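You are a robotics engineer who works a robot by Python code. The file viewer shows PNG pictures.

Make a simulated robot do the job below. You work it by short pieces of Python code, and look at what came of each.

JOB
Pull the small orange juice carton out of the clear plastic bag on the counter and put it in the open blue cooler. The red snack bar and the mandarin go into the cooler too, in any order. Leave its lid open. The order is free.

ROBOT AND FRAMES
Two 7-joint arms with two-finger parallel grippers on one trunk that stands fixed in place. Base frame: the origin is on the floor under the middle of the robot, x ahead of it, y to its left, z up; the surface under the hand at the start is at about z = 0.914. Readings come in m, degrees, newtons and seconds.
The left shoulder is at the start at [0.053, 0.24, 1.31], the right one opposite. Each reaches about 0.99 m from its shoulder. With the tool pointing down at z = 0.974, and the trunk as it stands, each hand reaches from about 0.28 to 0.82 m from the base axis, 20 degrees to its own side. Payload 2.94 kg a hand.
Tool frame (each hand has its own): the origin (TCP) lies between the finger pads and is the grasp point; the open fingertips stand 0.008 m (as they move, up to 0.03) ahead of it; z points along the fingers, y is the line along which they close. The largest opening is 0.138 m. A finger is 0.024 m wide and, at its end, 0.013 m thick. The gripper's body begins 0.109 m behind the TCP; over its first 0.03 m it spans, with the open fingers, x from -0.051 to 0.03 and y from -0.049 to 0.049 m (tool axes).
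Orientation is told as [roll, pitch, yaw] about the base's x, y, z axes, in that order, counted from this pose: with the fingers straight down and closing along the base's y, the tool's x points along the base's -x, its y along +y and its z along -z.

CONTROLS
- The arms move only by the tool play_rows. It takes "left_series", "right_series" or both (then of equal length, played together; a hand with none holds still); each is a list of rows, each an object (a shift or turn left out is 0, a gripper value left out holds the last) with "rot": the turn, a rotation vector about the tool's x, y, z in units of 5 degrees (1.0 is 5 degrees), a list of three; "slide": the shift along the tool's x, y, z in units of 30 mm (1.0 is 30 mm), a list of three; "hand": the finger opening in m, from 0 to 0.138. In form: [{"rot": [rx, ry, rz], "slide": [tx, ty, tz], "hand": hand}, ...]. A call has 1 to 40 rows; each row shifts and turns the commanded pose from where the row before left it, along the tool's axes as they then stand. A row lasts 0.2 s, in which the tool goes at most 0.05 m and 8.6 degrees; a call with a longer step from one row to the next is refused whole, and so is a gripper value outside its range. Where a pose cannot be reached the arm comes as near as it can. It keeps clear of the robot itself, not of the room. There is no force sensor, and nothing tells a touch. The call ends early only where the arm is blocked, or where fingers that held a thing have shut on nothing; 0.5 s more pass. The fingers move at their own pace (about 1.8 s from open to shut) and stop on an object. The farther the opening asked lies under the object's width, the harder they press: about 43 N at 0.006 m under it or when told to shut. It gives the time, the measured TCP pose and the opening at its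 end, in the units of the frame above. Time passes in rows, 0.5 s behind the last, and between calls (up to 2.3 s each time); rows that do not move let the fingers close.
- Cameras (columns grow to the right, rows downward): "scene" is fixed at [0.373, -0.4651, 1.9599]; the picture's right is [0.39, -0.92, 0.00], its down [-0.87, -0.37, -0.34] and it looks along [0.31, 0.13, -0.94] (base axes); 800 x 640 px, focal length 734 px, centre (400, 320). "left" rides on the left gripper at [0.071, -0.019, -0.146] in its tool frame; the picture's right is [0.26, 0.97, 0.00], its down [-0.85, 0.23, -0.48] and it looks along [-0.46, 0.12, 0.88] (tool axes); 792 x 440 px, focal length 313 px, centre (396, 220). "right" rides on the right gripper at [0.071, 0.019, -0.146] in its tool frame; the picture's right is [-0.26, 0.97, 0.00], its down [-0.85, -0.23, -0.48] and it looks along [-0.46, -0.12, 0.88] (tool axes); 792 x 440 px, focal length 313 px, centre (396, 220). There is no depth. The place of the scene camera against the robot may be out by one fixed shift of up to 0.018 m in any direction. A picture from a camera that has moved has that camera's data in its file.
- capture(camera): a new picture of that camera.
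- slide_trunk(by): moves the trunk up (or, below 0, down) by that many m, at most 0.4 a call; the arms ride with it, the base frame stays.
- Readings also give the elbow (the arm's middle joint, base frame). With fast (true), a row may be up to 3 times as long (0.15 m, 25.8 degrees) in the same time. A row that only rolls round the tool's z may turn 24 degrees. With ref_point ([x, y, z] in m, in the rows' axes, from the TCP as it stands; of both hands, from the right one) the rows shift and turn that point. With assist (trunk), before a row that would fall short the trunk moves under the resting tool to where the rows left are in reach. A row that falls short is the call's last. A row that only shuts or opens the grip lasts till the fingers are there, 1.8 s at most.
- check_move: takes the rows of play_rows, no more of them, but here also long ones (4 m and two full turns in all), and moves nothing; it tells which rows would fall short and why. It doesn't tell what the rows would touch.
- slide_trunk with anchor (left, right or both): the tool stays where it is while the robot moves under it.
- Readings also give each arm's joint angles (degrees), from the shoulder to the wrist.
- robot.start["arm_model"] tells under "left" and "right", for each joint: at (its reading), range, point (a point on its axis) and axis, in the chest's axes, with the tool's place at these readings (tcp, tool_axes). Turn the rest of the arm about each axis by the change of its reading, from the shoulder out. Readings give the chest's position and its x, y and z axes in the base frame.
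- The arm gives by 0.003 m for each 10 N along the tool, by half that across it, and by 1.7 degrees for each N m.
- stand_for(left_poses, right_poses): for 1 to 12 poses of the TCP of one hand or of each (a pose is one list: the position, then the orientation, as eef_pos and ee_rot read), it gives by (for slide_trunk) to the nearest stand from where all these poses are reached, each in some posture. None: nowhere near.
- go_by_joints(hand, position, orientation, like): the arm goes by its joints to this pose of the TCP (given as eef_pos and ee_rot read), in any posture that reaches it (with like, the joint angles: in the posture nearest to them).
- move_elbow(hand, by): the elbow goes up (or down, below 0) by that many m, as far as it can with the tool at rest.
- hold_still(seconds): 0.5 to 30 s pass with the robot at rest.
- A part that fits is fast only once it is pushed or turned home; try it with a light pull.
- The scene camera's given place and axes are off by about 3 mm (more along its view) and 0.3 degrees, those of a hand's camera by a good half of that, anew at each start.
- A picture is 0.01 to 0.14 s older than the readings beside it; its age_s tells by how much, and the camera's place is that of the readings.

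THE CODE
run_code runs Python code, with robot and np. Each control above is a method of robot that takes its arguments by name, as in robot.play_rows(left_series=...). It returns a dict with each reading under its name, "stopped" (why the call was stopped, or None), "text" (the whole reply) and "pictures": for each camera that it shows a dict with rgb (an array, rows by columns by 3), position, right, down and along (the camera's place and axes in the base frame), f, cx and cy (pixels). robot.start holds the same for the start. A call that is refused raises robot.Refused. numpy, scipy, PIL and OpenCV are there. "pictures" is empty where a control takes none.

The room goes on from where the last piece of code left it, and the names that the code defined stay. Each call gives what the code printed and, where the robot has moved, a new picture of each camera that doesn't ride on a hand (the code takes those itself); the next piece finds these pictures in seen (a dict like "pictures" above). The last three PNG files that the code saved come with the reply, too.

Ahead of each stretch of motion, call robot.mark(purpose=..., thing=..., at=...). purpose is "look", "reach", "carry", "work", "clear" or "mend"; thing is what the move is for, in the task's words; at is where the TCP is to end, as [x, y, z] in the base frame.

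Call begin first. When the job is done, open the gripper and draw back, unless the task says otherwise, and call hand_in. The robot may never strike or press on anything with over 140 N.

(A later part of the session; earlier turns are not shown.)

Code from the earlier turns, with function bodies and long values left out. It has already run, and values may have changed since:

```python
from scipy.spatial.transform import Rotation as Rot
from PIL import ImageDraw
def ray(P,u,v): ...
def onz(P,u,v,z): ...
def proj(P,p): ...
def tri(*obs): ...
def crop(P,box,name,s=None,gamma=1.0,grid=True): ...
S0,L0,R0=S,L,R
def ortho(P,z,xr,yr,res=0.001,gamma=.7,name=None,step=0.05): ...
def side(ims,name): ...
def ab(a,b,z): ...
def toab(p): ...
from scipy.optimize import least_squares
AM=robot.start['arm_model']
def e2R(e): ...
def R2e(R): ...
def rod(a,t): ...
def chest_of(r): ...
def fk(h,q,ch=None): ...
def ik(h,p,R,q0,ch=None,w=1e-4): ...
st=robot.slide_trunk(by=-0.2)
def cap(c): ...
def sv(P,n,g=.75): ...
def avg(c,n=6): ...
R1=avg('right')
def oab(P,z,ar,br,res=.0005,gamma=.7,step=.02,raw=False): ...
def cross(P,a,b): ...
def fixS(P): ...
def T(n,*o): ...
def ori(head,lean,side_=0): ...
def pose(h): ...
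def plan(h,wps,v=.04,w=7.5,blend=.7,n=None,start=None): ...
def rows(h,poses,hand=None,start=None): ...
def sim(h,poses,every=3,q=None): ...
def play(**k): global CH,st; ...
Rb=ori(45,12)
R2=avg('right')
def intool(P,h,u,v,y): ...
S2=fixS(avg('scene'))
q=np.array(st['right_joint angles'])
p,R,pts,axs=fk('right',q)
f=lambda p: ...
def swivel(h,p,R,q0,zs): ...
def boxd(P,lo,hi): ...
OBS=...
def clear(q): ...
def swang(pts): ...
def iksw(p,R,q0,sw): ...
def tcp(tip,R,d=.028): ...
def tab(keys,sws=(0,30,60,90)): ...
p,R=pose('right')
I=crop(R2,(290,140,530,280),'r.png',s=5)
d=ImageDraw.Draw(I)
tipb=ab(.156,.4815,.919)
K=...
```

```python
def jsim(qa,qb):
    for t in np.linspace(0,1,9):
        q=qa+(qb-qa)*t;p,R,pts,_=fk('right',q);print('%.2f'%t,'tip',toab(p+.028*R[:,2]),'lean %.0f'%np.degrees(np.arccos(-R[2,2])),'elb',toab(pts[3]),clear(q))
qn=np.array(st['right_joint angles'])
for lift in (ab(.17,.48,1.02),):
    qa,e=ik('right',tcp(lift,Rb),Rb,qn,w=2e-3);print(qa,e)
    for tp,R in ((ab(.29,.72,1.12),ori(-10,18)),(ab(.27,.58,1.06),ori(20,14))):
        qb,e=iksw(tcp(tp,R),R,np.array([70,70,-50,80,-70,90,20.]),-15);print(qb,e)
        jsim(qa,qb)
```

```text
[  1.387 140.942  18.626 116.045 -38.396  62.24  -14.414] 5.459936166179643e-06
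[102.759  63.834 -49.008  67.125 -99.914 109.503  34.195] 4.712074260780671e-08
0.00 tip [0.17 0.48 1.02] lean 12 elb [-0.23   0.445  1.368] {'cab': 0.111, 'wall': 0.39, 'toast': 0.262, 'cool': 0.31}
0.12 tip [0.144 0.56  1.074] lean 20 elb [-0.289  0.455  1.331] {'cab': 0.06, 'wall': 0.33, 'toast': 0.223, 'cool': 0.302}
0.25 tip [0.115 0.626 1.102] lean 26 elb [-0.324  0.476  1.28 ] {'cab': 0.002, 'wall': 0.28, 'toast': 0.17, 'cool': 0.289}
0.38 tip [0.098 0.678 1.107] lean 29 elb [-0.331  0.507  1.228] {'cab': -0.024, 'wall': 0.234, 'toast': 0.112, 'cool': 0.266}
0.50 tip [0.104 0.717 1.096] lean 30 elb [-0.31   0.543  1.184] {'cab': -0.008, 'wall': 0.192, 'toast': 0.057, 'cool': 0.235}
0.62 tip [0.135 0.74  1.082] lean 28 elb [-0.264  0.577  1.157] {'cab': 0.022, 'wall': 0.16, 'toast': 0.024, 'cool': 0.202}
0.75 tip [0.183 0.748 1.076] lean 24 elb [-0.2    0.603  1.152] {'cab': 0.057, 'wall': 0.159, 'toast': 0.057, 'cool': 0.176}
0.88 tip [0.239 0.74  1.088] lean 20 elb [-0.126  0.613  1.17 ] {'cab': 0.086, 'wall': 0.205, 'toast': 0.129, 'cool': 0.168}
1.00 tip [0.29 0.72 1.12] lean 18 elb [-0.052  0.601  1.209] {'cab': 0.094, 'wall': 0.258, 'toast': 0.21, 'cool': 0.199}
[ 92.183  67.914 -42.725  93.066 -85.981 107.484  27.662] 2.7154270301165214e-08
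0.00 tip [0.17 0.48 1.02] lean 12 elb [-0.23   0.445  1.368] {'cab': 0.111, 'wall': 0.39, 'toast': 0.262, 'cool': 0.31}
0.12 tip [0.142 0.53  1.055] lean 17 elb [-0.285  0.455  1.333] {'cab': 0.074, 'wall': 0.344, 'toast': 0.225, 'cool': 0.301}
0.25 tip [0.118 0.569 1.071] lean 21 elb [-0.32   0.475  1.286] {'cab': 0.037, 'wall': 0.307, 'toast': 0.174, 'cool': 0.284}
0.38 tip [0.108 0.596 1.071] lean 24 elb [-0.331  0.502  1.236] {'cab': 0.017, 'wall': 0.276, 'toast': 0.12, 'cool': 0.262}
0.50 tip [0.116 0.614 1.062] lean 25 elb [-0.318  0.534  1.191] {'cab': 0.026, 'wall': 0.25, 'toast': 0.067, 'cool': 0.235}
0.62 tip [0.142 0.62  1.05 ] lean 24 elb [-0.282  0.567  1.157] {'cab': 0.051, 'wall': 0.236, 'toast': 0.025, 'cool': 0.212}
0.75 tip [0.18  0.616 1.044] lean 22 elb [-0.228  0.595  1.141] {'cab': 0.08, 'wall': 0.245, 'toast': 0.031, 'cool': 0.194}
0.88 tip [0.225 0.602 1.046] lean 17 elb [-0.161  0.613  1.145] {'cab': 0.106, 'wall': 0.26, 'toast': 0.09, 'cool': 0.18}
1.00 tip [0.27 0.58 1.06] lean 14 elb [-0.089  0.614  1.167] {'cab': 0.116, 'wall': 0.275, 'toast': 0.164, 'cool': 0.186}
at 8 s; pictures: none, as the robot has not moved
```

```python
def jmin(qa,qb):
    cs=[clear(qa+(qb-qa)*t) for t in np.linspace(0,1,17)];return {k:min(c[k] for c in cs) for k in cs[0]}
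for lift in (ab(.15,.48,.99),ab(.15,.455,.99)):
    qa,e=ik('right',tcp(lift,Rb),Rb,qn,w=2e-3)
    for tp,R in ((ab(.27,.5,1.05),ori(25,14)),(ab(.29,.56,1.06),ori(10,22)),(ab(.3,.62,1.08),ori(-10,28))):
        for sw in (-10,0,10):
            qb,e=iksw(tcp(tp,R),R,np.array([70,70,-50,80,-70,90,20.]),sw);print(toab(lift),toab(tp),sw,qb.round(0),jmin(qa,qb))
```

```text
[0.15 0.48 0.99] [0.27 0.5  1.05] -10 [ 96.  67. -47. 104. -80. 104.  36.] {'cab': 0.057, 'wall': 0.279, 'toast': 0.021, 'cool': 0.193}
[0.15 0.48 0.99] [0.27 0.5  1.05] 0 [106.  73. -63. 104. -75.  95.  34.] {'cab': 0.056, 'wall': 0.279, 'toast': 0.036, 'cool': 0.215}
[0.15 0.48 0.99] [0.27 0.5  1.05] 10 [119.  76. -81. 105. -69.  86.  31.] {'cab': 0.057, 'wall': 0.275, 'toast': 0.051, 'cool': 0.215}
[0.15 0.48 0.99] [0.29 0.56 1.06] -10 [ 95.  69. -46. 102. -89. 101.  45.] {'cab': 0.052, 'wall': 0.274, 'toast': 0.022, 'cool': 0.194}
[0.15 0.48 0.99] [0.29 0.56 1.06] 0 [105.  74. -62. 102. -83.  92.  44.] {'cab': 0.051, 'wall': 0.272, 'toast': 0.037, 'cool': 0.216}
[0.15 0.48 0.99] [0.29 0.56 1.06] 10 [119.  77. -81. 103. -77.  83.  42.] {'cab': 0.052, 'wall': 0.267, 'toast': 0.052, 'cool': 0.212}
[0.15 0.48 0.99] [0.3  0.62 1.08] -10 [  97.   67.  -46.   97. -101.  106.   58.] {'cab': 0.044, 'wall': 0.262, 'toast': 0.021, 'cool': 0.188}
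[0.15 0.48 0.99] [0.3  0.62 1.08] 0 [106.  71. -61.  97. -94.  97.  59.] {'cab': 0.044, 'wall': 0.259, 'toast': 0.035, 'cool': 0.209}
[0.15 0.48 0.99] [0.3  0.62 1.08] 10 [119.  74. -79.  97. -87.  88.  59.] {'cab': 0.045, 'wall': 0.254, 'toast': 0.048, 'cool': 0.206}
[0.15  0.455 0.99 ] [0.27 0.5  1.05] -10 [ 96.  67. -47. 104. -80. 104.  36.] {'cab': 0.06, 'wall': 0.281, 'toast': 0.024, 'cool': 0.195}
[0.15  0.455 0.99 ] [0.27 0.5  1.05] 0 [106.  73. -63. 104. -75.  95.  34.] {'cab': 0.06, 'wall': 0.288, 'toast': 0.037, 'cool': 0.217}
[0.15  0.455 0.99 ] [0.27 0.5  1.05] 10 [119.  76. -81. 105. -69.  86.  31.] {'cab': 0.059, 'wall': 0.285, 'toast': 0.053, 'cool': 0.224}
[0.15  0.455 0.99 ] [0.29 0.56 1.06] -10 [ 95.  69. -46. 102. -89. 101.  45.] {'cab': 0.054, 'wall': 0.278, 'toast': 0.023, 'cool': 0.196}
[0.15  0.455 0.99 ] [0.29 0.56 1.06] 0 [105.  74. -62. 102. -83.  92.  44.] {'cab': 0.054, 'wall': 0.282, 'toast': 0.038, 'cool': 0.218}
[0.15  0.455 0.99 ] [0.29 0.56 1.06] 10 [119.  77. -81. 103. -77.  83.  42.] {'cab': 0.054, 'wall': 0.277, 'toast': 0.054, 'cool': 0.221}
[0.15  0.455 0.99 ] [0.3  0.62 1.08] -10 [  97.   67.  -46.   97. -101.  106.   58.] {'cab': 0.046, 'wall': 0.271, 'toast': 0.023, 'cool': 0.19}
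[0.15  0.455 0.99 ] [0.3  0.62 1.08] 0 [106.  71. -61.  97. -94.  97.  59.] {'cab': 0.046, 'wall': 0.268, 'toast': 0.037, 'cool': 0.211}
[0.15  0.455 0.99 ] [0.3  0.62 1.08] 10 [119.  74. -79.  97. -87.  88.  59.] {'cab': 0.047, 'wall': 0.264, 'toast': 0.05, 'cool': 0.215}
at 8 s; pictures: none, as the robot has not moved
```

```python
tipb=ab(.156,.4805,.9195);g=tcp(tipb,Rb,.0295)
PR=plan('right',[(g-Rb[:,2]*.025,Rb,.03),(g,Rb,.015)])
robot.mark(purpose='reach',thing='red snack bar',at=g.tolist())
play(right_series=rows('right',PR)+[{'hand':.028}])
R3=avg('right',3);sv(R3,'r.png')
```

```text
stopped None t 10.8 chest [0.0592, -0.0013, 1.0821]
right ab [0.1517, 0.4805, 0.9486] [0.1, 12.4, -135.0] open 0.0339 q [-10.9, 136.6, 21.3, 123.3, -51.5, 50.9, -7.6] elb [-0.227  0.484  1.336]
at 11 s; pictures: scene, r.png
```

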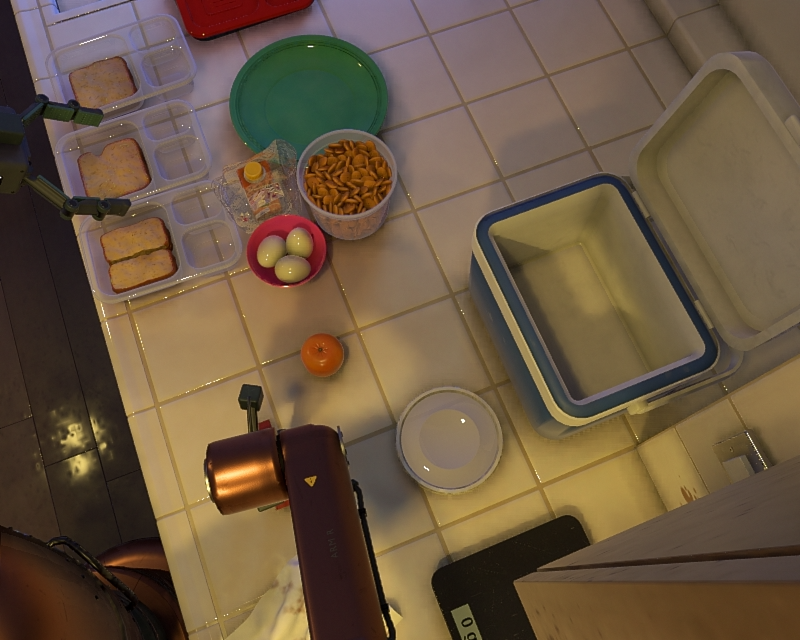

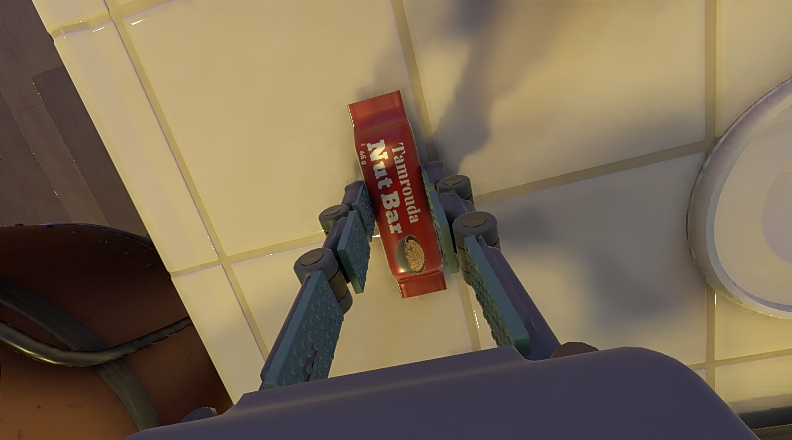

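```python
robot.mark(purpose='carry',thing='red snack bar',at=ab(.125,.958,.965).tolist())
play(right_series=rows('right',plan('right',[(tcp(ab(.15,.475,.995),Rb),Rb,.03)])))
qa=np.array(st['right_joint angles']);Rm=ori(10,22);pm=tcp(ab(.29,.56,1.06),Rm)
qb,e=iksw(pm,Rm,np.array([70,70,-50,80,-70,90,20.]),10);c=jmin(qa,qb);print(c);jsim(qa,qb)
if min(c.values())>.04 and st['right_opening']>.03:
    st=robot.go_by_joints(hand='right',position=pm.tolist(),orientation=R2e(Rm).tolist(),like=qb.tolist());CH=chest_of(st);print(st['text'])
R3=avg('right',3);sv(R3,'r.png')
```

```text
stopped None t 12.3 chest [0.0593, -0.0013, 1.0821]
right ab [0.1434, 0.4733, 1.0226] [-0.2, 12.1, -135.0] open 0.0339 q [-1.1, 133.8, 22.7, 120.0, -46.4, 63.8, -8.3] elb [-0.254  0.471  1.338]
{'cab': 0.052, 'wall': 0.27, 'toast': 0.048, 'cool': 0.214}
0.00 tip [0.149 0.474 0.996] lean 12 elb [-0.253  0.471  1.338] {'cab': 0.1, 'wall': 0.388, 'toast': 0.224, 'cool': 0.3}
0.12 tip [0.134 0.525 1.024] lean 18 elb [-0.3    0.471  1.308] {'cab': 0.081, 'wall': 0.348, 'toast': 0.193, 'cool': 0.284}
0.25 tip [0.126 0.56  1.038] lean 23 elb [-0.328  0.483  1.268] {'cab': 0.058, 'wall': 0.314, 'toast': 0.152, 'cool': 0.264}
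0.38 tip [0.132 0.581 1.04 ] lean 27 elb [-0.333  0.506  1.228] {'cab': 0.052, 'wall': 0.289, 'toast': 0.109, 'cool': 0.241}
0.50 tip [0.155 0.589 1.036] lean 29 elb [-0.315  0.534  1.198] {'cab': 0.061, 'wall': 0.272, 'toast': 0.072, 'cool': 0.221}
0.62 tip [0.189 0.586 1.032] lean 28 elb [-0.279  0.563  1.185] {'cab': 0.074, 'wall': 0.273, 'toast': 0.048, 'cool': 0.214}
0.75 tip [0.228 0.576 1.033] lean 26 elb [-0.231  0.583  1.193] {'cab': 0.079, 'wall': 0.288, 'toast': 0.063, 'cool': 0.221}
0.88 tip [0.263 0.565 1.041] lean 23 elb [-0.178  0.591  1.222] {'cab': 0.062, 'wall': 0.294, 'toast': 0.115, 'cool': 0.236}
1.00 tip [0.29 0.56 1.06] lean 22 elb [-0.131  0.579  1.269] {'cab': 0.053, 'wall': 0.317, 'toast': 0.182, 'cool': 0.269}
Traceback (most recent call last):
  File "code20", line 7, in <module>
    st=robot.go_by_joints(hand='right',position=pm.tolist(),orientation=R2e(Rm).tolist(),like=qb.tolist());CH=chest_of(st);print(st['text'])
Refused: it found no way there; nothing moved
at 12 s; pictures: scene
```

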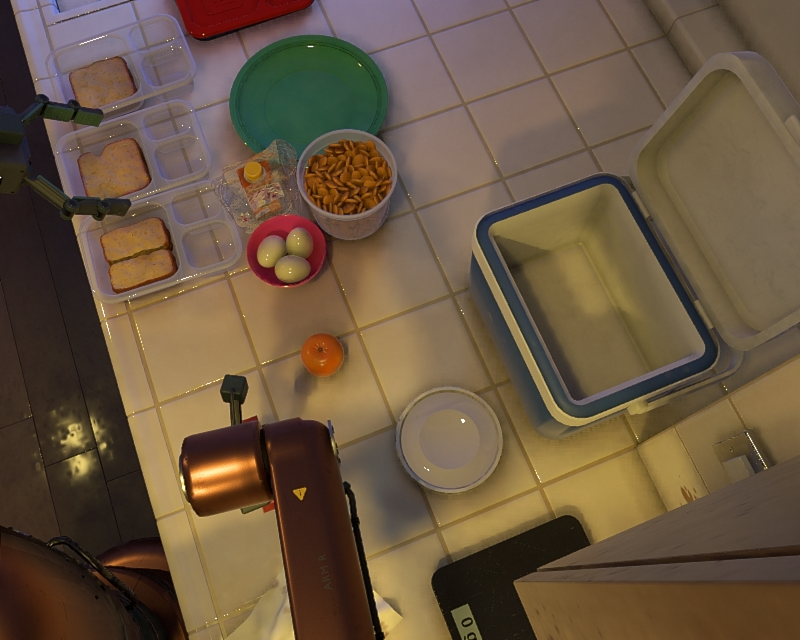

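```python
def jdev(qa,qb):
    F=[fk('right',qa+(qb-qa)*t) for t in np.linspace(0,1,17)];P=np.array([f[0] for f in F])
    Lp=np.linspace(P[0],P[-1],17);up=F[0][1].T@[0,0,1.]
    return 'dev %.3f sink %.3f tilt %.0f'%(np.linalg.norm(P-Lp,axis=1).max(),min(P[0,2],P[-1,2])-P[:,2].min(),max(np.degrees(np.arccos(min(1,(f[1]@up)[2]))) for f in F))
for tp,R in ((ab(.29,.56,1.06),ori(10,22)),(ab(.2,.49,1.03),ori(35,12)),(ab(.15,.475,1.04),ori(45,12)),(ab(.27,.52,1.05),ori(25,10))):
    print(toab(tp),robot.stand_for(right_poses=[tcp(tp,R).tolist()+R2e(R).tolist()])['by'],robot.check_move(right_series=rows('right',[(tcp(tp,R),R)]))['text'])
    for sw in (-20,-10,0,10,20,35):
        qb,e=iksw(tcp(tp,R),R,np.array([70,70,-50,80,-70,90,20.]),sw);print('  ',sw,qb.round(0),jmin(qa,qb),jdev(qa,qb))
```

```text
[0.29 0.56 1.06] 0.0 every row is in reach
   -20 [ 87.  63. -33. 101. -96. 110.  44.] {'cab': 0.051, 'wall': 0.27, 'toast': 0.007, 'cool': 0.173} dev 0.128 sink 0.000 tilt 14
   -10 [ 95.  69. -46. 102. -89. 101.  45.] {'cab': 0.051, 'wall': 0.275, 'toast': 0.019, 'cool': 0.193} dev 0.121 sink 0.000 tilt 15
   0 [105.  74. -62. 102. -83.  92.  44.] {'cab': 0.051, 'wall': 0.273, 'toast': 0.033, 'cool': 0.215} dev 0.115 sink 0.000 tilt 17
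   10 [119.  77. -81. 103. -77.  83.  42.] {'cab': 0.052, 'wall': 0.27, 'toast': 0.048, 'cool': 0.214} dev 0.108 sink 0.000 tilt 19
   20 [ 135.   77. -103.  103.  -71.   74.   40.] {'cab': 0.044, 'wall': 0.266, 'toast': 0.057, 'cool': 0.202} dev 0.102 sink 0.000 tilt 23
   35 [ 155.   72. -131.  103.  -60.   62.   33.] {'cab': 0.045, 'wall': 0.262, 'toast': 0.059, 'cool': 0.18} dev 0.087 sink 0.000 tilt 29
[0.2  0.49 1.03] 0.0 every row is in reach
   -20 [ 81.  70. -30. 113. -79. 111.  28.] {'cab': 0.068, 'wall': 0.288, 'toast': 0.008, 'cool': 0.191} dev 0.090 sink 0.000 tilt 10
   -10 [ 89.  77. -43. 113. -74. 102.  26.] {'cab': 0.067, 'wall': 0.295, 'toast': 0.024, 'cool': 0.217} dev 0.087 sink 0.000 tilt 11
   0 [102.  83. -61. 114. -70.  93.  23.] {'cab': 0.066, 'wall': 0.305, 'toast': 0.045, 'cool': 0.245} dev 0.084 sink 0.000 tilt 13
   10 [122.  86. -86. 115. -65.  84.  19.] {'cab': 0.054, 'wall': 0.302, 'toast': 0.066, 'cool': 0.238} dev 0.084 sink 0.000 tilt 16
   20 [ 144.   86. -115.  115.  -60.   75.   14.] {'cab': 0.053, 'wall': 0.294, 'toast': 0.077, 'cool': 0.222} dev 0.082 sink 0.000 tilt 20
   35 [ 167.   78. -146.  116.  -50.   63.    4.] {'cab': 0.054, 'wall': 0.287, 'toast': 0.073, 'cool': 0.199} dev 0.071 sink 0.000 tilt 27
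[0.15  0.475 1.04 ] 0.0 every row is in reach
   -20 [ 77.  78. -25. 118. -71. 109.  19.] {'cab': 0.073, 'wall': 0.299, 'toast': 0.015, 'cool': 0.218} dev 0.069 sink 0.000 tilt 8
   -10 [ 85.  86. -38. 118. -67. 100.  15.] {'cab': 0.072, 'wall': 0.312, 'toast': 0.036, 'cool': 0.249} dev 0.067 sink 0.000 tilt 9
   0 [103.  92. -62. 119. -63.  92.  10.] {'cab': 0.07, 'wall': 0.326, 'toast': 0.066, 'cool': 0.272} dev 0.069 sink 0.000 tilt 10
   10 [ 136.   95. -101.  120.  -60.   83.    5.] {'cab': 0.064, 'wall': 0.316, 'toast': 0.09, 'cool': 0.255} dev 0.075 sink 0.000 tilt 14
   20 [ 165.   91. -137.  120.  -55.   74.   -1.] {'cab': 0.066, 'wall': 0.303, 'toast': 0.091, 'cool': 0.233} dev 0.075 sink 0.000 tilt 20
   35 [ 170.   90. -143.  120.  -54.   73.   -2.] {'cab': 0.065, 'wall': 0.302, 'toast': 0.09, 'cool': 0.228} dev 0.073 sink 0.000 tilt 21
[0.27 0.52 1.05] 0.0 every row is in reach
   -20 [ 90.  60. -37.  97. -86. 115.  33.] {'cab': 0.048, 'wall': 0.261, 'toast': 0.007, 'cool': 0.163} dev 0.127 sink 0.000 tilt 14
   -10 [ 97.  66. -49.  98. -80. 106.  32.] {'cab': 0.049, 'wall': 0.261, 'toast': 0.016, 'cool': 0.182} dev 0.121 sink 0.000 tilt 15
   0 [107.  71. -65.  98. -74.  98.  29.] {'cab': 0.05, 'wall': 0.26, 'toast': 0.029, 'cool': 0.202} dev 0.115 sink 0.000 tilt 17
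   10 [119.  74. -83.  99. -68.  90.  27.] {'cab': 0.051, 'wall': 0.258, 'toast': 0.042, 'cool': 0.2} dev 0.109 sink 0.000 tilt 20
   20 [ 133.   74. -103.  100.  -61.   81.   23.] {'cab': 0.048, 'wall': 0.256, 'toast': 0.051, 'cool': 0.19} dev 0.101 sink 0.000 tilt 23
   35 [ 152.   70. -130.  101.  -50.   70.   15.] {'cab': 0.047, 'wall': 0.254, 'toast': 0.054, 'cool': 0.17} dev 0.088 sink 0.000 tilt 30
at 12 s; pictures: scene
```

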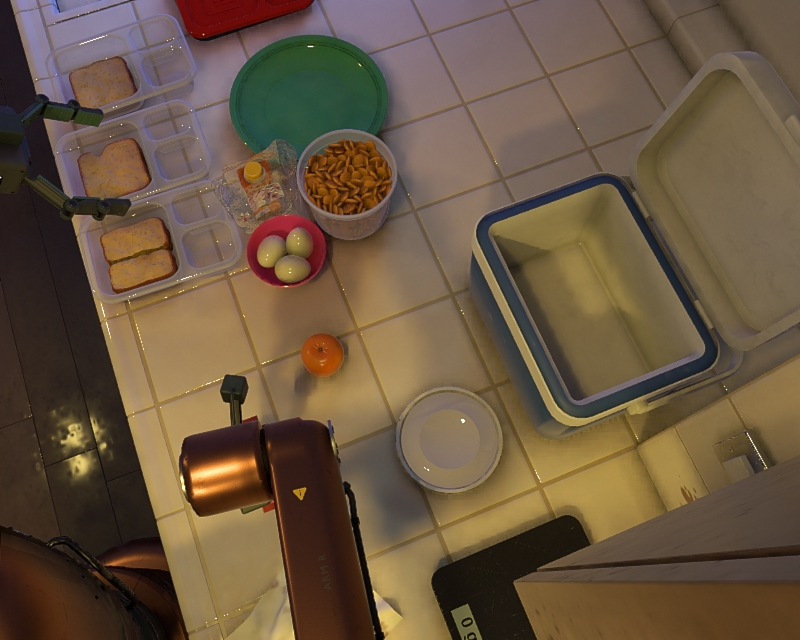

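```python
for tp,R,sw in ((ab(.22,.49,1.05),ori(30,12),3),(ab(.19,.48,1.05),ori(40,12),0),(ab(.15,.475,1.05),ori(45,12),-3),(ab(.15,.475,1.07),ori(45,12),-10)):
    pm=tcp(tp,R);qb,e=iksw(pm,R,np.array([70,70,-50,80,-70,90,20.]),sw);c=jmin(qa,qb);print(toab(tp),qb.round(0),c,jdev(qa,qb))
    if min(c.values())<.04: continue
    try:
        st=robot.go_by_joints(hand='right',position=pm.tolist(),orientation=R2e(R).tolist(),like=qb.tolist());CH=chest_of(st);print(st['text']);break
    except robot.Refused as ex: print('refused',ex)
R3=avg('right',3);sv(R3,'r.png')
```

```text
[0.22 0.49 1.05] [110.  81. -69. 110. -68.  93.  28.] {'cab': 0.06, 'wall': 0.298, 'toast': 0.048, 'cool': 0.241} dev 0.091 sink 0.000 tilt 15
refused it found no way there; nothing moved
[0.19 0.48 1.05] [106.  85. -63. 114. -66.  93.  18.] {'cab': 0.062, 'wall': 0.31, 'toast': 0.052, 'cool': 0.256} dev 0.081 sink 0.000 tilt 13
refused it found no way there; nothing moved
[0.15  0.475 1.05 ] [ 99.  91. -55. 118. -63.  95.  11.] {'cab': 0.067, 'wall': 0.322, 'toast': 0.059, 'cool': 0.276} dev 0.068 sink 0.000 tilt 10
refused it found no way there; nothing moved
[0.15  0.475 1.07 ] [ 92.  86. -42. 115. -64. 102.  14.] {'cab': 0.062, 'wall': 0.314, 'toast': 0.045, 'cool': 0.263} dev 0.068 sink 0.000 tilt 10
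refused it found no way there; nothing moved
at 12 s; pictures: scene, r.png
```

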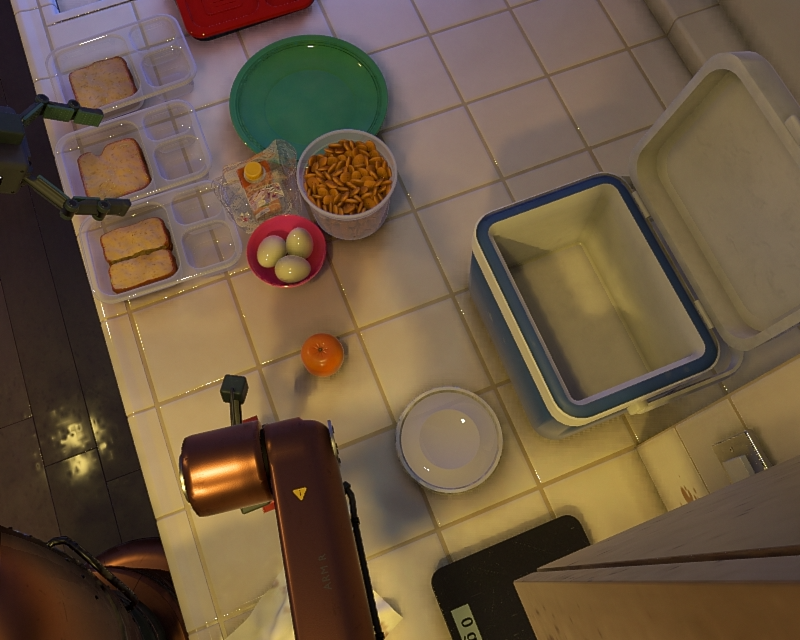

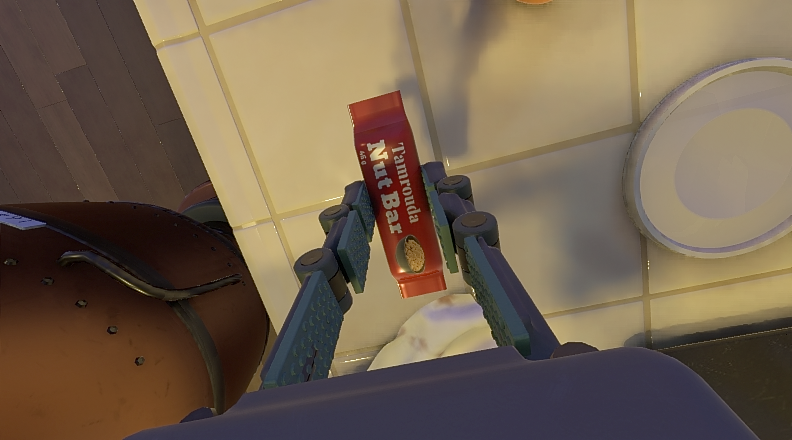

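```python
import time
KC=[(ab(.27,.58,1.05),ori(20,14)),(ab(.29,.72,1.12),ori(-10,18)),(ab(.26,.85,1.135),ori(-35,24)),(ab(.21,.945,1.125),ori(-45,28)),(ab(.15,.96,1.03),ori(-45,18)),(ab(.125,.965,.935),ori(-45,13))]
def chk(K): return robot.check_move(right_series=rows('right',[(tcp(p,R),R) for p,R in K]))
t0=time.time();r=chk(KC);print(r,time.time()-t0)
for via in ([(ab(.15,.6,1.0),ori(0,20))],[(ab(.15,.7,1.0),ori(-45,20))],[(ab(.05,.55,1.0),ori(0,20))],[(ab(.2,.7,1.05),ori(-20,50))],[(ab(.1,.7,1.05),ori(-45,50))],[(ab(.0,.5,1.0),ori(45,12))],[(ab(.3,.5,1.05),ori(45,50))],[(ab(.15,.6,1.02),ori(0,20,-30))],[(ab(.15,.5,1.02),ori(0,20,30))]):
    print(toab(via[0][0]),R2e(via[0][1]).round(0),chk(via+KC[1:])['text'][:170])
print(time.time()-t0)
```

```text
{'stopped': None, 'text': 'right hand would fall short: row 2, 3, 4, 5, 6 (row 2: joint 2 at its end (1 is at the shoulder); short by 0.067 m and 13.0 degrees; another posture of the arm reaches the last pose; with assist the robot looks for a place from which the rows are in reach)', 'right hand would fall short': 'row 2, 3, 4, 5, 6 (row 2: joint 2 at its end (1 is at the shoulder); short by 0.067 m and 13.0 degrees; another posture of the arm reaches the last pose; with assist the robot looks for a place from which the rows are in reach)', 'pictures': {}} 0.5505602359771729
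[0.15 0.6  1.  ] [  0.  20. 180.] right hand would fall short: row 2, 3, 4, 5, 6 (row 2: joint 2 at its end (1 is at the shoulder); short by 0.033 m and 1.0 degrees; another posture of the arm reaches the
[0.15 0.7  1.  ] [  0.  20. 135.] right hand would fall short: row 2, 3, 4, 5, 6 (row 2: joint 2 at its end (1 is at the shoulder); short by 0.04 m and 7.0 degrees; another posture of the arm reaches the 
[0.05 0.55 1.  ] [  0.  20. 180.] right hand would fall short: row 2, 3, 4, 5, 6 (row 2: joint 2 at its end (1 is at the shoulder); short by 0.032 m and 1.0 degrees; another posture of the arm reaches the
[0.2  0.7  1.05] [  0.  50. 160.] right hand would fall short: row 2, 3, 4, 5, 6 (row 2: joint 2 at its end (1 is at the shoulder); short by 0.019 m and 5.0 degrees; another posture of the arm reaches the
[0.1  0.7  1.05] [ -0.  50. 135.] right hand would fall short: row 2, 3, 4, 5, 6 (row 2: joint 2 at its end (1 is at the shoulder); short by 0.028 m and 6.0 degrees; another posture of the arm reaches the
[0.  0.5 1. ] [   0.   12. -135.] every row is in reach
[0.3  0.5  1.05] [   0.   50. -135.] right hand would fall short: row 2, 3, 4, 5, 6 (row 2: joint 2 at its end (1 is at the shoulder); short by 0.026 m and 7.0 degrees; another posture of the arm reaches the
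[0.15 0.6  1.02] [  32.   17. -170.] right hand would fall short: row 2, 3, 4, 5, 6 (row 2: joint 2 at its end (1 is at the shoulder); short by 0.052 m and 7.0 degrees; another posture of the arm reaches the
[0.15 0.5  1.02] [-32.  17. 170.] every row is in reach
5.73337197303772
at 12 s; pictures: scene
```

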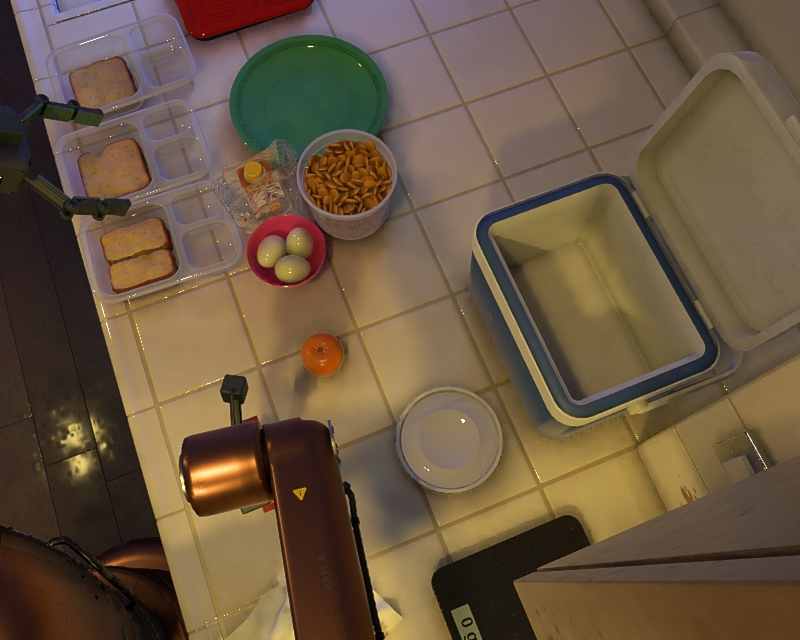

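```python
def th(p,R):
    q,e=ik('right',p,R,qa,w=2e-3);_,_,pts,axs=fk('right',q);u=pts[5]-pts[1];u/=np.linalg.norm(u)
    return round(np.degrees(np.arccos(u@axs[0])-np.arccos(u@axs[2]))),toab(pts[5])
for tp,R in [(ab(.15,.49,1.0),ori(45,l)) for l in (22,27,32,38)]+[(ab(.15,.54,1.0),ori(45,l)) for l in (22,27,32,38)]+[(ab(.15,.49,1.04),ori(45,l)) for l in (27,32,38)]:
    K=[(tp,R),(ab(.28,.56,1.05),ori(25,22))]+KC[1:2]
    PR=plan('right',[(tcp(p,R),R) for p,R in K],v=.03,w=6)
    print(toab(tp),R2e(R).round(0),th(tcp(tp,R),R),len(PR),robot.check_move(right_series=rows('right',PR+[(tcp(p,R),R) for p,R in KC[2:]]))['text'][:110])
```

```text
[0.15 0.49 1.  ] [   0.   22. -135.] (7, array([0.043, 0.49 , 1.264])) 15 right hand would fall short: row 13, 14, 15, 16, 17, 18, 19 (row 13: joint 2 at its end (1 is at the shoulder)
[0.15 0.49 1.  ] [   0.   27. -135.] (3, array([0.021, 0.49 , 1.254])) 16 right hand would fall short: row 14, 15, 16, 17, 18, 19, 20 (row 14: joint 2 at its end (1 is at the shoulder)
[0.15 0.49 1.  ] [  -0.   32. -135.] (-2, array([-0.001,  0.49 ,  1.242])) 17 right hand would fall short: row 15, 16, 17, 18, 19, 20, 21 (row 15: joint 2 at its end (1 is at the shoulder)
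[0.15 0.49 1.  ] [   0.   38. -135.] (-6, array([-0.025,  0.49 ,  1.225])) 18 every row is in reach
[0.15 0.54 1.  ] [   0.   22. -135.] (6, array([0.043, 0.54 , 1.264])) 15 right hand would fall short: row 13, 14, 15, 16, 17, 18, 19 (row 13: joint 2 at its end (1 is at the shoulder)
[0.15 0.54 1.  ] [   0.   27. -135.] (2, array([0.021, 0.54 , 1.254])) 16 right hand would fall short: row 14, 15, 16, 17, 18, 19, 20 (row 14: joint 2 at its end (1 is at the shoulder)
[0.15 0.54 1.  ] [  -0.   32. -135.] (-1, array([-0.001,  0.54 ,  1.242])) 17 right hand would fall short: row 15, 16, 17, 18, 19, 20, 21 (row 15: joint 2 at its end (1 is at the shoulder)
[0.15 0.54 1.  ] [   0.   38. -135.] (-6, array([-0.025,  0.54 ,  1.225])) 18 every row is in reach
[0.15 0.49 1.04] [   0.   27. -135.] (4, array([0.021, 0.49 , 1.294])) 16 right hand would fall short: row 14, 15, 16, 17, 18, 19, 20 (row 14: joint 2 at its end (1 is at the shoulder)
[0.15 0.49 1.04] [  -0.   32. -135.] (0, array([-0.001,  0.49 ,  1.282])) 17 right hand would fall short: row 15, 16, 17, 18, 19, 20, 21 (row 15: joint 2 at its end (1 is at the shoulder)
[0.15 0.49 1.04] [   0.   38. -135.] (-5, array([-0.025,  0.49 ,  1.265])) 18 right hand would fall short: row 16, 17, 18, 19, 20, 21, 22 (row 16: joint 2 at its end (1 is at the shoulder)
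at 12 s; pictures: scene
```

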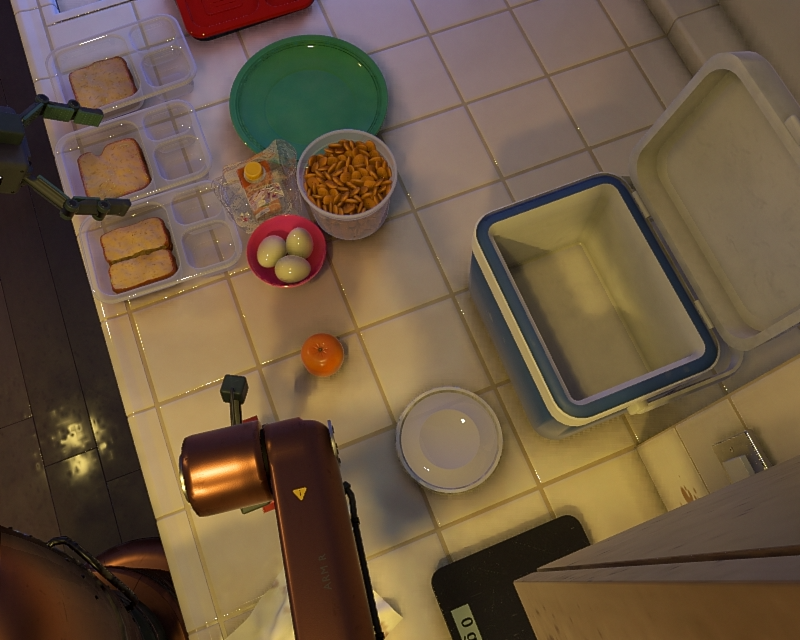

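```python
K=[(ab(.15,.5,1.0),ori(45,40)),(ab(.28,.56,1.05),ori(25,22))]
PR=plan('right',[(tcp(p,R),R) for p,R in K],v=.03,w=6)
c=robot.check_move(right_series=rows('right',PR+[(tcp(p,R),R) for p,R in KC[1:]]))['text'];print(c)
if c.startswith('every'):
    play(right_series=rows('right',PR))
    q=np.array(st['right_joint angles']);print(swang(fk('right',q)[2]),clear(q),chk(KC[1:])['text'])
R3=avg('right',3);sv(R3,'r.png')
```

```text
every row is in reach
stopped None t 15.4 chest [0.0594, -0.0014, 1.0819]
right ab [0.2717, 0.5571, 1.0755] [0.3, 22.0, -154.8] open 0.0339 q [-17.7, 146.2, 35.0, 98.7, -43.2, 56.4, 4.8] elb [-0.161  0.471  1.364]
41.45666081074171 {'cab': 0.085, 'wall': 0.367, 'toast': 0.265, 'cool': 0.289} right hand would fall short: row 1, 2, 3, 4, 5 (row 1: joint 2 at its end (1 is at the shoulder); short by 0.044 m and 9.0 degrees; another posture of the arm reaches the last pose; with assist the robot looks for a place from which the rows are in reach)
at 15 s; pictures: scene, r.png
```

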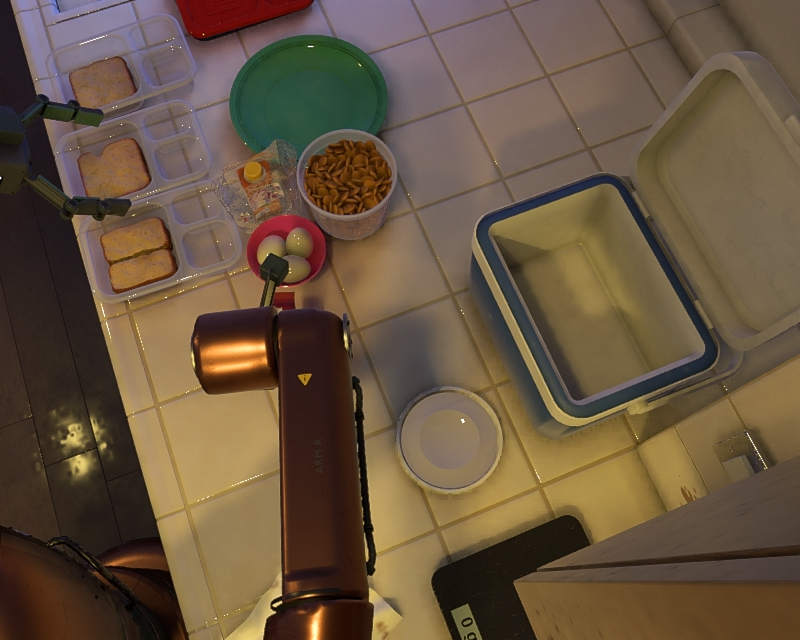

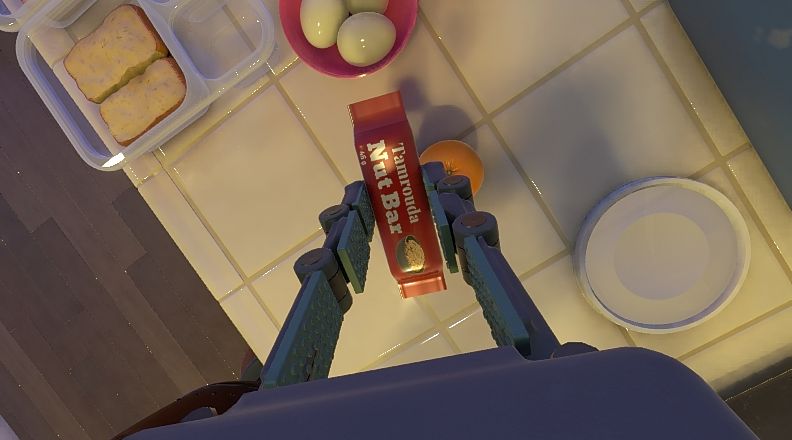

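```python
from scipy.optimize import minimize
qa=np.array(st['right_joint angles'])
def cost(qb):
    F=[fk('right',qa+(qb-qa)*t) for t in np.linspace(0,1,7)];up=F[0][1].T@[0,0,1.]
    tilt=max(np.degrees(np.arccos(min(1,(f[1]@up)[2]))) for f in F)
    z=min(f[0][2] for f in F);cs=[clear(qa+(qb-qa)*t) for t in np.linspace(.2,1,7)]
    return tilt+1000*max(0,1.04-z)+1000*max(0,.055-min(min(c.values()) for c in cs))+3*max(0,qb[1]-92)+max(0,60-qb[0])+max(0,qb[3]-128)+.05*abs(qb[6]-15)
s=minimize(cost,np.array([85,90,-45,122,-65,90,13.]),method='Nelder-Mead',options=dict(maxfev=700))
qb=s.x;print(qb,jdev(qa,qb));jsim(qa,qb)
side([oab(P,z,(-.56,-.2),(.54,.9),res=.001,step=.05) for P,z in ((R0,.92),(R1,.92),(R0,1.08),(R1,1.05))],'a.png')
```

```text
[ 86.977  92.    -36.4   132.151 -64.522  89.061  13.545] dev 0.115 sink 0.000 tilt 6
0.00 tip [0.281 0.561 1.049] lean 22 elb [-0.161  0.473  1.363] {'cab': 0.085, 'wall': 0.367, 'toast': 0.265, 'cool': 0.289}
0.12 tip [0.223 0.578 1.081] lean 24 elb [-0.222  0.461  1.359] {'cab': 0.08, 'wall': 0.347, 'toast': 0.249, 'cool': 0.308}
0.25 tip [0.176 0.579 1.094] lean 25 elb [-0.274  0.458  1.337] {'cab': 0.065, 'wall': 0.335, 'toast': 0.228, 'cool': 0.315}
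0.38 tip [0.144 0.567 1.093] lean 26 elb [-0.312  0.464  1.305] {'cab': 0.055, 'wall': 0.333, 'toast': 0.198, 'cool': 0.314}
0.50 tip [0.129 0.546 1.083] lean 26 elb [-0.332  0.48   1.267] {'cab': 0.056, 'wall': 0.338, 'toast': 0.16, 'cool': 0.311}
0.62 tip [0.126 0.517 1.069] lean 26 elb [-0.333  0.504  1.232] {'cab': 0.069, 'wall': 0.351, 'toast': 0.12, 'cool': 0.31}
0.75 tip [0.131 0.482 1.056] lean 25 elb [-0.316  0.531  1.205] {'cab': 0.088, 'wall': 0.356, 'toast': 0.082, 'cool': 0.314}
0.88 tip [0.137 0.447 1.044] lean 23 elb [-0.283  0.558  1.193] {'cab': 0.102, 'wall': 0.349, 'toast': 0.056, 'cool': 0.315}
1.00 tip [0.14  0.415 1.034] lean 20 elb [-0.24   0.578  1.198] {'cab': 0.1, 'wall': 0.332, 'toast': 0.064, 'cool': 0.299}
at 15 s; pictures: a.png
```

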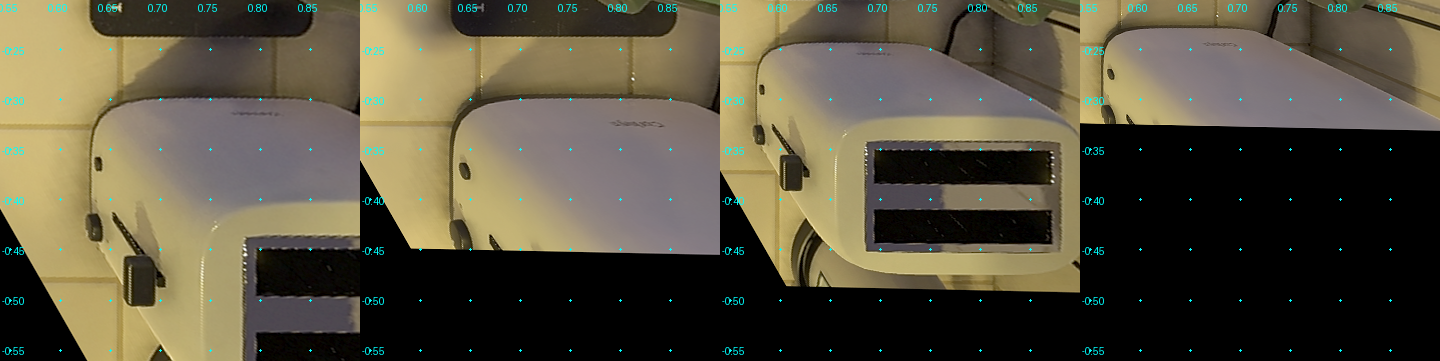

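```python
OBS['toast']=((-.5,.64,0),(-.312,.95,1.095))
def gj(q):
    global st,CH
    p,R,_,_=fk('right',q)
    try:
        st=robot.go_by_joints(hand='right',position=p.tolist(),orientation=R2e(R).tolist(),like=[float(x) for x in q]);CH=chest_of(st);print(st['text']);return True
    except robot.Refused as ex: print('refused',q.round(0),ex);return False
robot.mark(purpose='mend',thing='red snack bar',at=fk('right',qb)[0].tolist())
for t in (1,.9):
    if gj(qa+(qb-qa)*t):break
```

```text
refused [ 87.  92. -36. 132. -65.  89.  14.] it found no way there; nothing moved
refused [ 77.  97. -29. 129. -62.  86.  13.] it found no way there; nothing moved
at 15 s; pictures: scene
```

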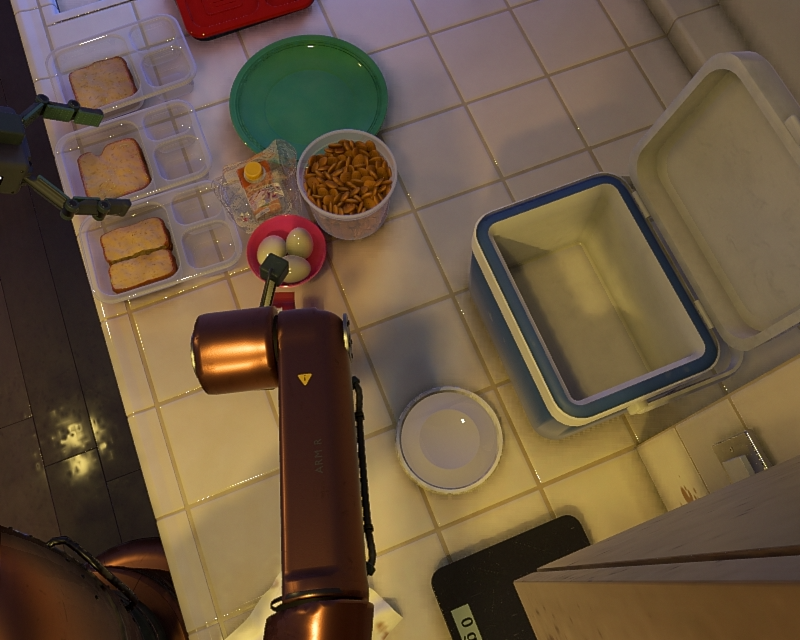

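```python
for t in (.8,.7,.6,.5,.4,.3):
    if gj(qa+(qb-qa)*t):print(t);break
```

```text
refused [ 66. 103. -22. 125. -60.  83.  12.] it found no way there; nothing moved
refused [ 56. 108. -15. 122. -58.  79.  11.] it found no way there; nothing moved
time: 18.2
left_eef_pos: [0.7087, 0.1158, 1.0997]
left_ee_rot: [-0.4, -49.7, -44.6]
left_opening: 0.138
left_joint angles: [87.0, 71.1, -49.9, 115.2, 85.9, -58.7, 24.5]
left_elbow: [0.3544, 0.5181, 1.1498]
right_eef_pos: [0.4664, -0.2988, 1.1069]
right_ee_rot: [-4.3, 25.3, -157.4]
right_opening: 0.0278
right_joint angles: [33.3, 121.1, -1.4, 115.2, -51.8, 71.2, 7.0]
right_elbow: [0.1004, -0.5692, 1.2768]
trunk travel left (down, up): [-0.253, 0.481]
chest position: [0.0586, 0.0003, 1.0839]
chest axes: [[0.9869, 0.0, -0.1616], [0.0, 1.0, -0.0004], [0.1616, 0.0004, 0.9869]]
stopped (right hand): the held thing left the tool; the commanded pose is now the measured one
0.6
at 18 s; pictures: scene
```

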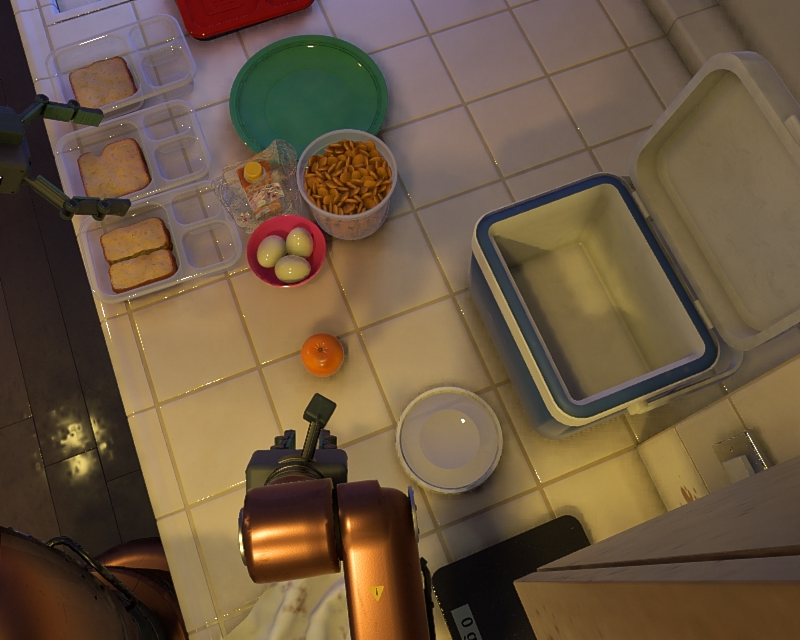

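```python
R4=avg('right');L4=avg('left');sv(R4,'r.png');sv(L4,'l.png')
```

```text
at 18 s; pictures: r.png, l.png
```

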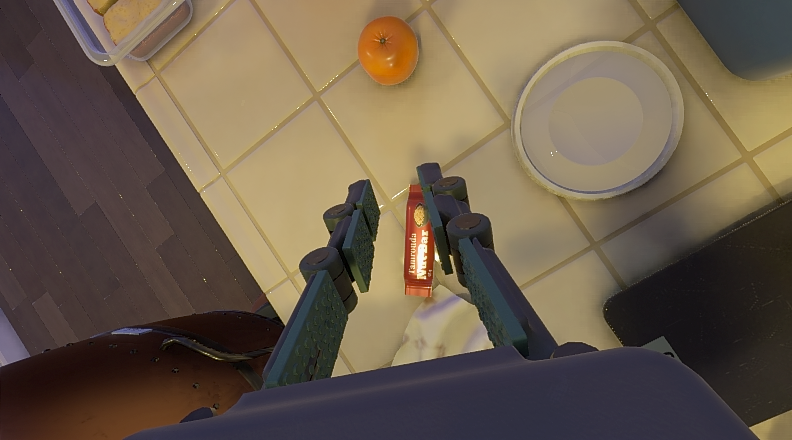

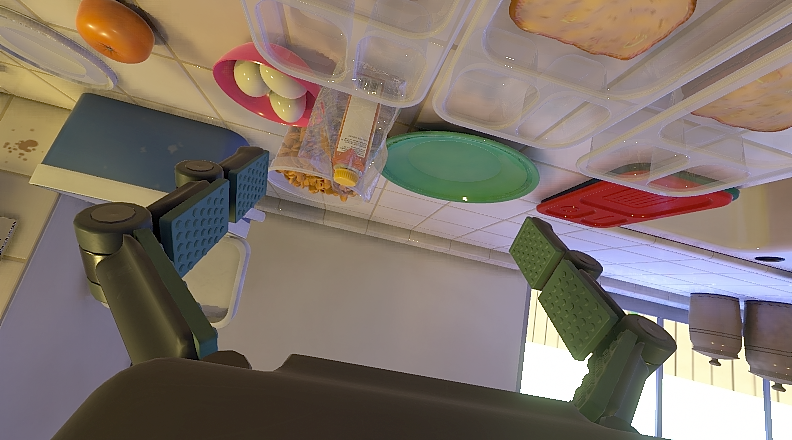

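```python
side([oab(P,.922,(-.08,.2),(.42,.66),res=.0004) for P in (R4,R1)],'b.png')
for t in (.5,.6,.7,.8,1): print(t,jdev(qa,qa+(qb-qa)*t))
```

```text
0.5 dev 0.046 sink 0.000 tilt 6
0.6 dev 0.063 sink 0.000 tilt 6
0.7 dev 0.079 sink 0.000 tilt 6
0.8 dev 0.094 sink 0.000 tilt 6
1 dev 0.115 sink 0.000 tilt 6
at 18 s; pictures: b.png
```

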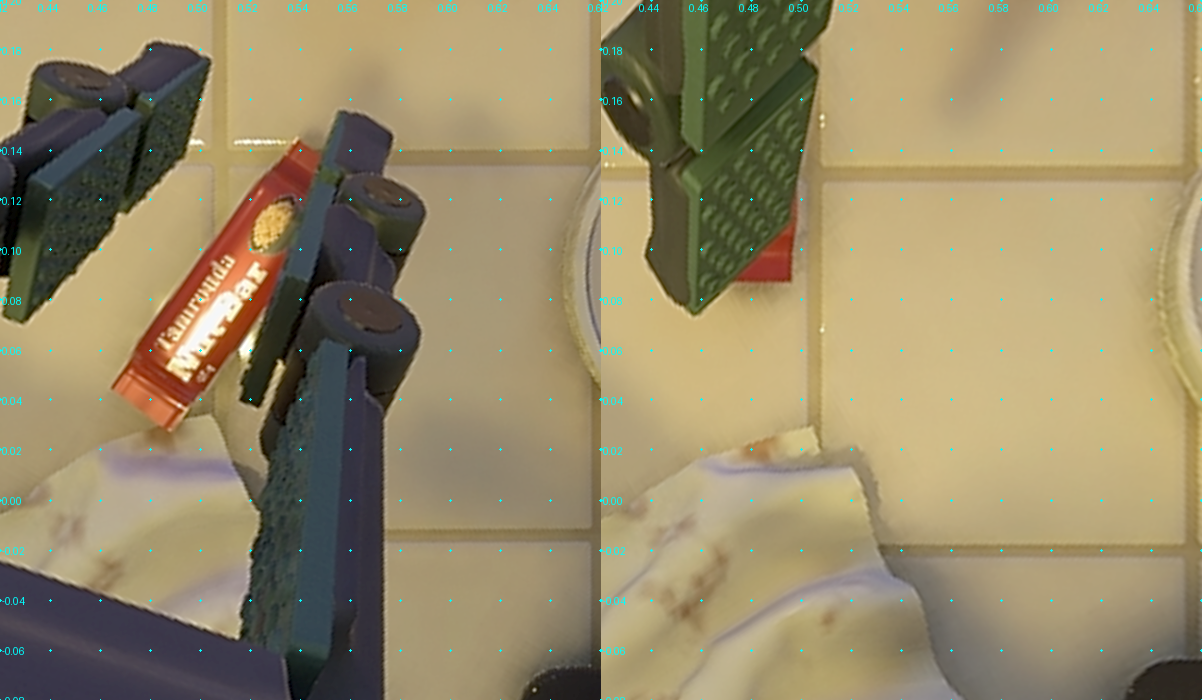

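```python
qa=np.array(st['right_joint angles'])
Rb=ori(7.2,12);tipb=ab(.089,.516,.9185)
for d_ in (.11,.17):
  for sw in (5,0,-5,-10,-15,-25):
    qb,e=iksw(tcp(tipb,Rb,.0295+d_),Rb,np.array([70,85,-30,120,-70,90,20.]),sw);print(d_,sw,qb.round(0),toab(fk('right',qb)[2][3]),jmin(qa,qb),jdev(qa,qb))
print(th(*pose('right')),th(tcp(tipb,Rb),Rb))
```

```text
0.11 5 [ 155.  107. -119.  127.  -67.   90.   39.] [-0.315  0.515  1.245] {'cab': 0.05, 'wall': 0.329, 'toast': 0.128, 'cool': 0.291} dev 0.022 sink 0.000 tilt 14
0.11 0 [ 89. 105. -48. 127. -66.  94.  41.] [-0.307  0.531  1.221] {'cab': 0.057, 'wall': 0.338, 'toast': 0.112, 'cool': 0.307} dev 0.012 sink 0.000 tilt 14
0.11 -5 [ 68. 101. -24. 125. -67.  99.  44.] [-0.296  0.547  1.197] {'cab': 0.057, 'wall': 0.338, 'toast': 0.084, 'cool': 0.309} dev 0.011 sink 0.000 tilt 14
0.11 -10 [ 62.  97. -15. 125. -68. 103.  46.] [-0.283  0.561  1.175] {'cab': 0.057, 'wall': 0.338, 'toast': 0.061, 'cool': 0.304} dev 0.013 sink 0.000 tilt 14
0.11 -15 [ 60.  92. -10. 125. -70. 108.  48.] [-0.269  0.573  1.154] {'cab': 0.057, 'wall': 0.331, 'toast': 0.044, 'cool': 0.289} dev 0.015 sink 0.000 tilt 14
0.11 -25 [ 59.  85.  -5. 124. -73. 115.  51.] [-0.241  0.591  1.12 ] {'cab': 0.057, 'wall': 0.319, 'toast': 0.031, 'cool': 0.26} dev 0.019 sink 0.000 tilt 14
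0.17 5 [ 170.  105. -126.  122.  -62.   97.   38.] [-0.314  0.507  1.261] {'cab': 0.042, 'wall': 0.327, 'toast': 0.131, 'cool': 0.305} dev 0.020 sink 0.005 tilt 14
0.17 0 [ 166.  105. -122.  122.  -62.   97.   38.] [-0.313  0.509  1.259] {'cab': 0.042, 'wall': 0.329, 'toast': 0.131, 'cool': 0.306} dev 0.020 sink 0.004 tilt 14
0.17 -5 [109. 105. -60. 122. -61. 101.  41.] [-0.301  0.529  1.236] {'cab': 0.054, 'wall': 0.338, 'toast': 0.123, 'cool': 0.31} dev 0.012 sink 0.002 tilt 14
0.17 -10 [ 85. 101. -32. 121. -62. 106.  44.] [-0.287  0.546  1.215] {'cab': 0.056, 'wall': 0.338, 'toast': 0.099, 'cool': 0.31} dev 0.010 sink 0.001 tilt 14
0.17 -15 [ 77.  96. -21. 120. -63. 110.  46.] [-0.272  0.562  1.196] {'cab': 0.056, 'wall': 0.338, 'toast': 0.079, 'cool': 0.31} dev 0.011 sink 0.002 tilt 14
0.17 -25 [ 73.  91. -14. 120. -65. 115.  49.] [-0.251  0.578  1.175] {'cab': 0.056, 'wall': 0.331, 'toast': 0.062, 'cool': 0.298} dev 0.014 sink 0.003 tilt 14
(2, array([0.01 , 0.517, 1.339])) (6, array([0.042, 0.48 , 1.197]))
at 18 s; pictures: none, as the robot has not moved
```

```python
robot.mark(purpose='mend',thing='red snack bar',at=tcp(tipb,Rb,.0295).tolist())
for d_,R,sw in ((.11,Rb,-10),(.11,ori(7.2,5),-3),(.11,ori(7.2,0),5),(.17,Rb,-15),(.17,ori(7.2,0),0)):
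    qb,e=iksw(tcp(tipb,R,.0295+d_),R,np.array([70,85,-30,120,-70,90,20.]),sw);c=jmin(qa,qb);print(c,jdev(qa,qb))
    if min(c.values())>.035 and gj(qb):break
R5=avg('right');sv(R5,'r.png')
```

```text
{'cab': 0.057, 'wall': 0.338, 'toast': 0.061, 'cool': 0.304} dev 0.013 sink 0.000 tilt 14
time: 21.1
left_eef_pos: [0.7092, 0.1152, 1.0993]
left_ee_rot: [-0.4, -49.7, -44.6]
left_opening: 0.138
left_joint angles: [87.1, 71.1, -49.9, 115.2, 86.0, -58.8, 24.5]
left_elbow: [0.3578, 0.5172, 1.1485]
right_eef_pos: [0.3999, -0.3062, 1.0548]
right_ee_rot: [0.0, 12.0, -172.8]
right_opening: 0.0278
right_joint angles: [63.6, 96.4, -15.6, 124.8, -68.3, 103.8, 46.2]
right_elbow: [0.1989, -0.5948, 1.1707]
trunk travel left (down, up): [-0.253, 0.481]
chest position: [0.0582, 0.0008, 1.0814]
chest axes: [[0.9866, 0.0, -0.1631], [0.0, 1.0, 0.0001], [0.1631, -0.0001, 0.9866]]
at 21 s; pictures: scene, r.png
```

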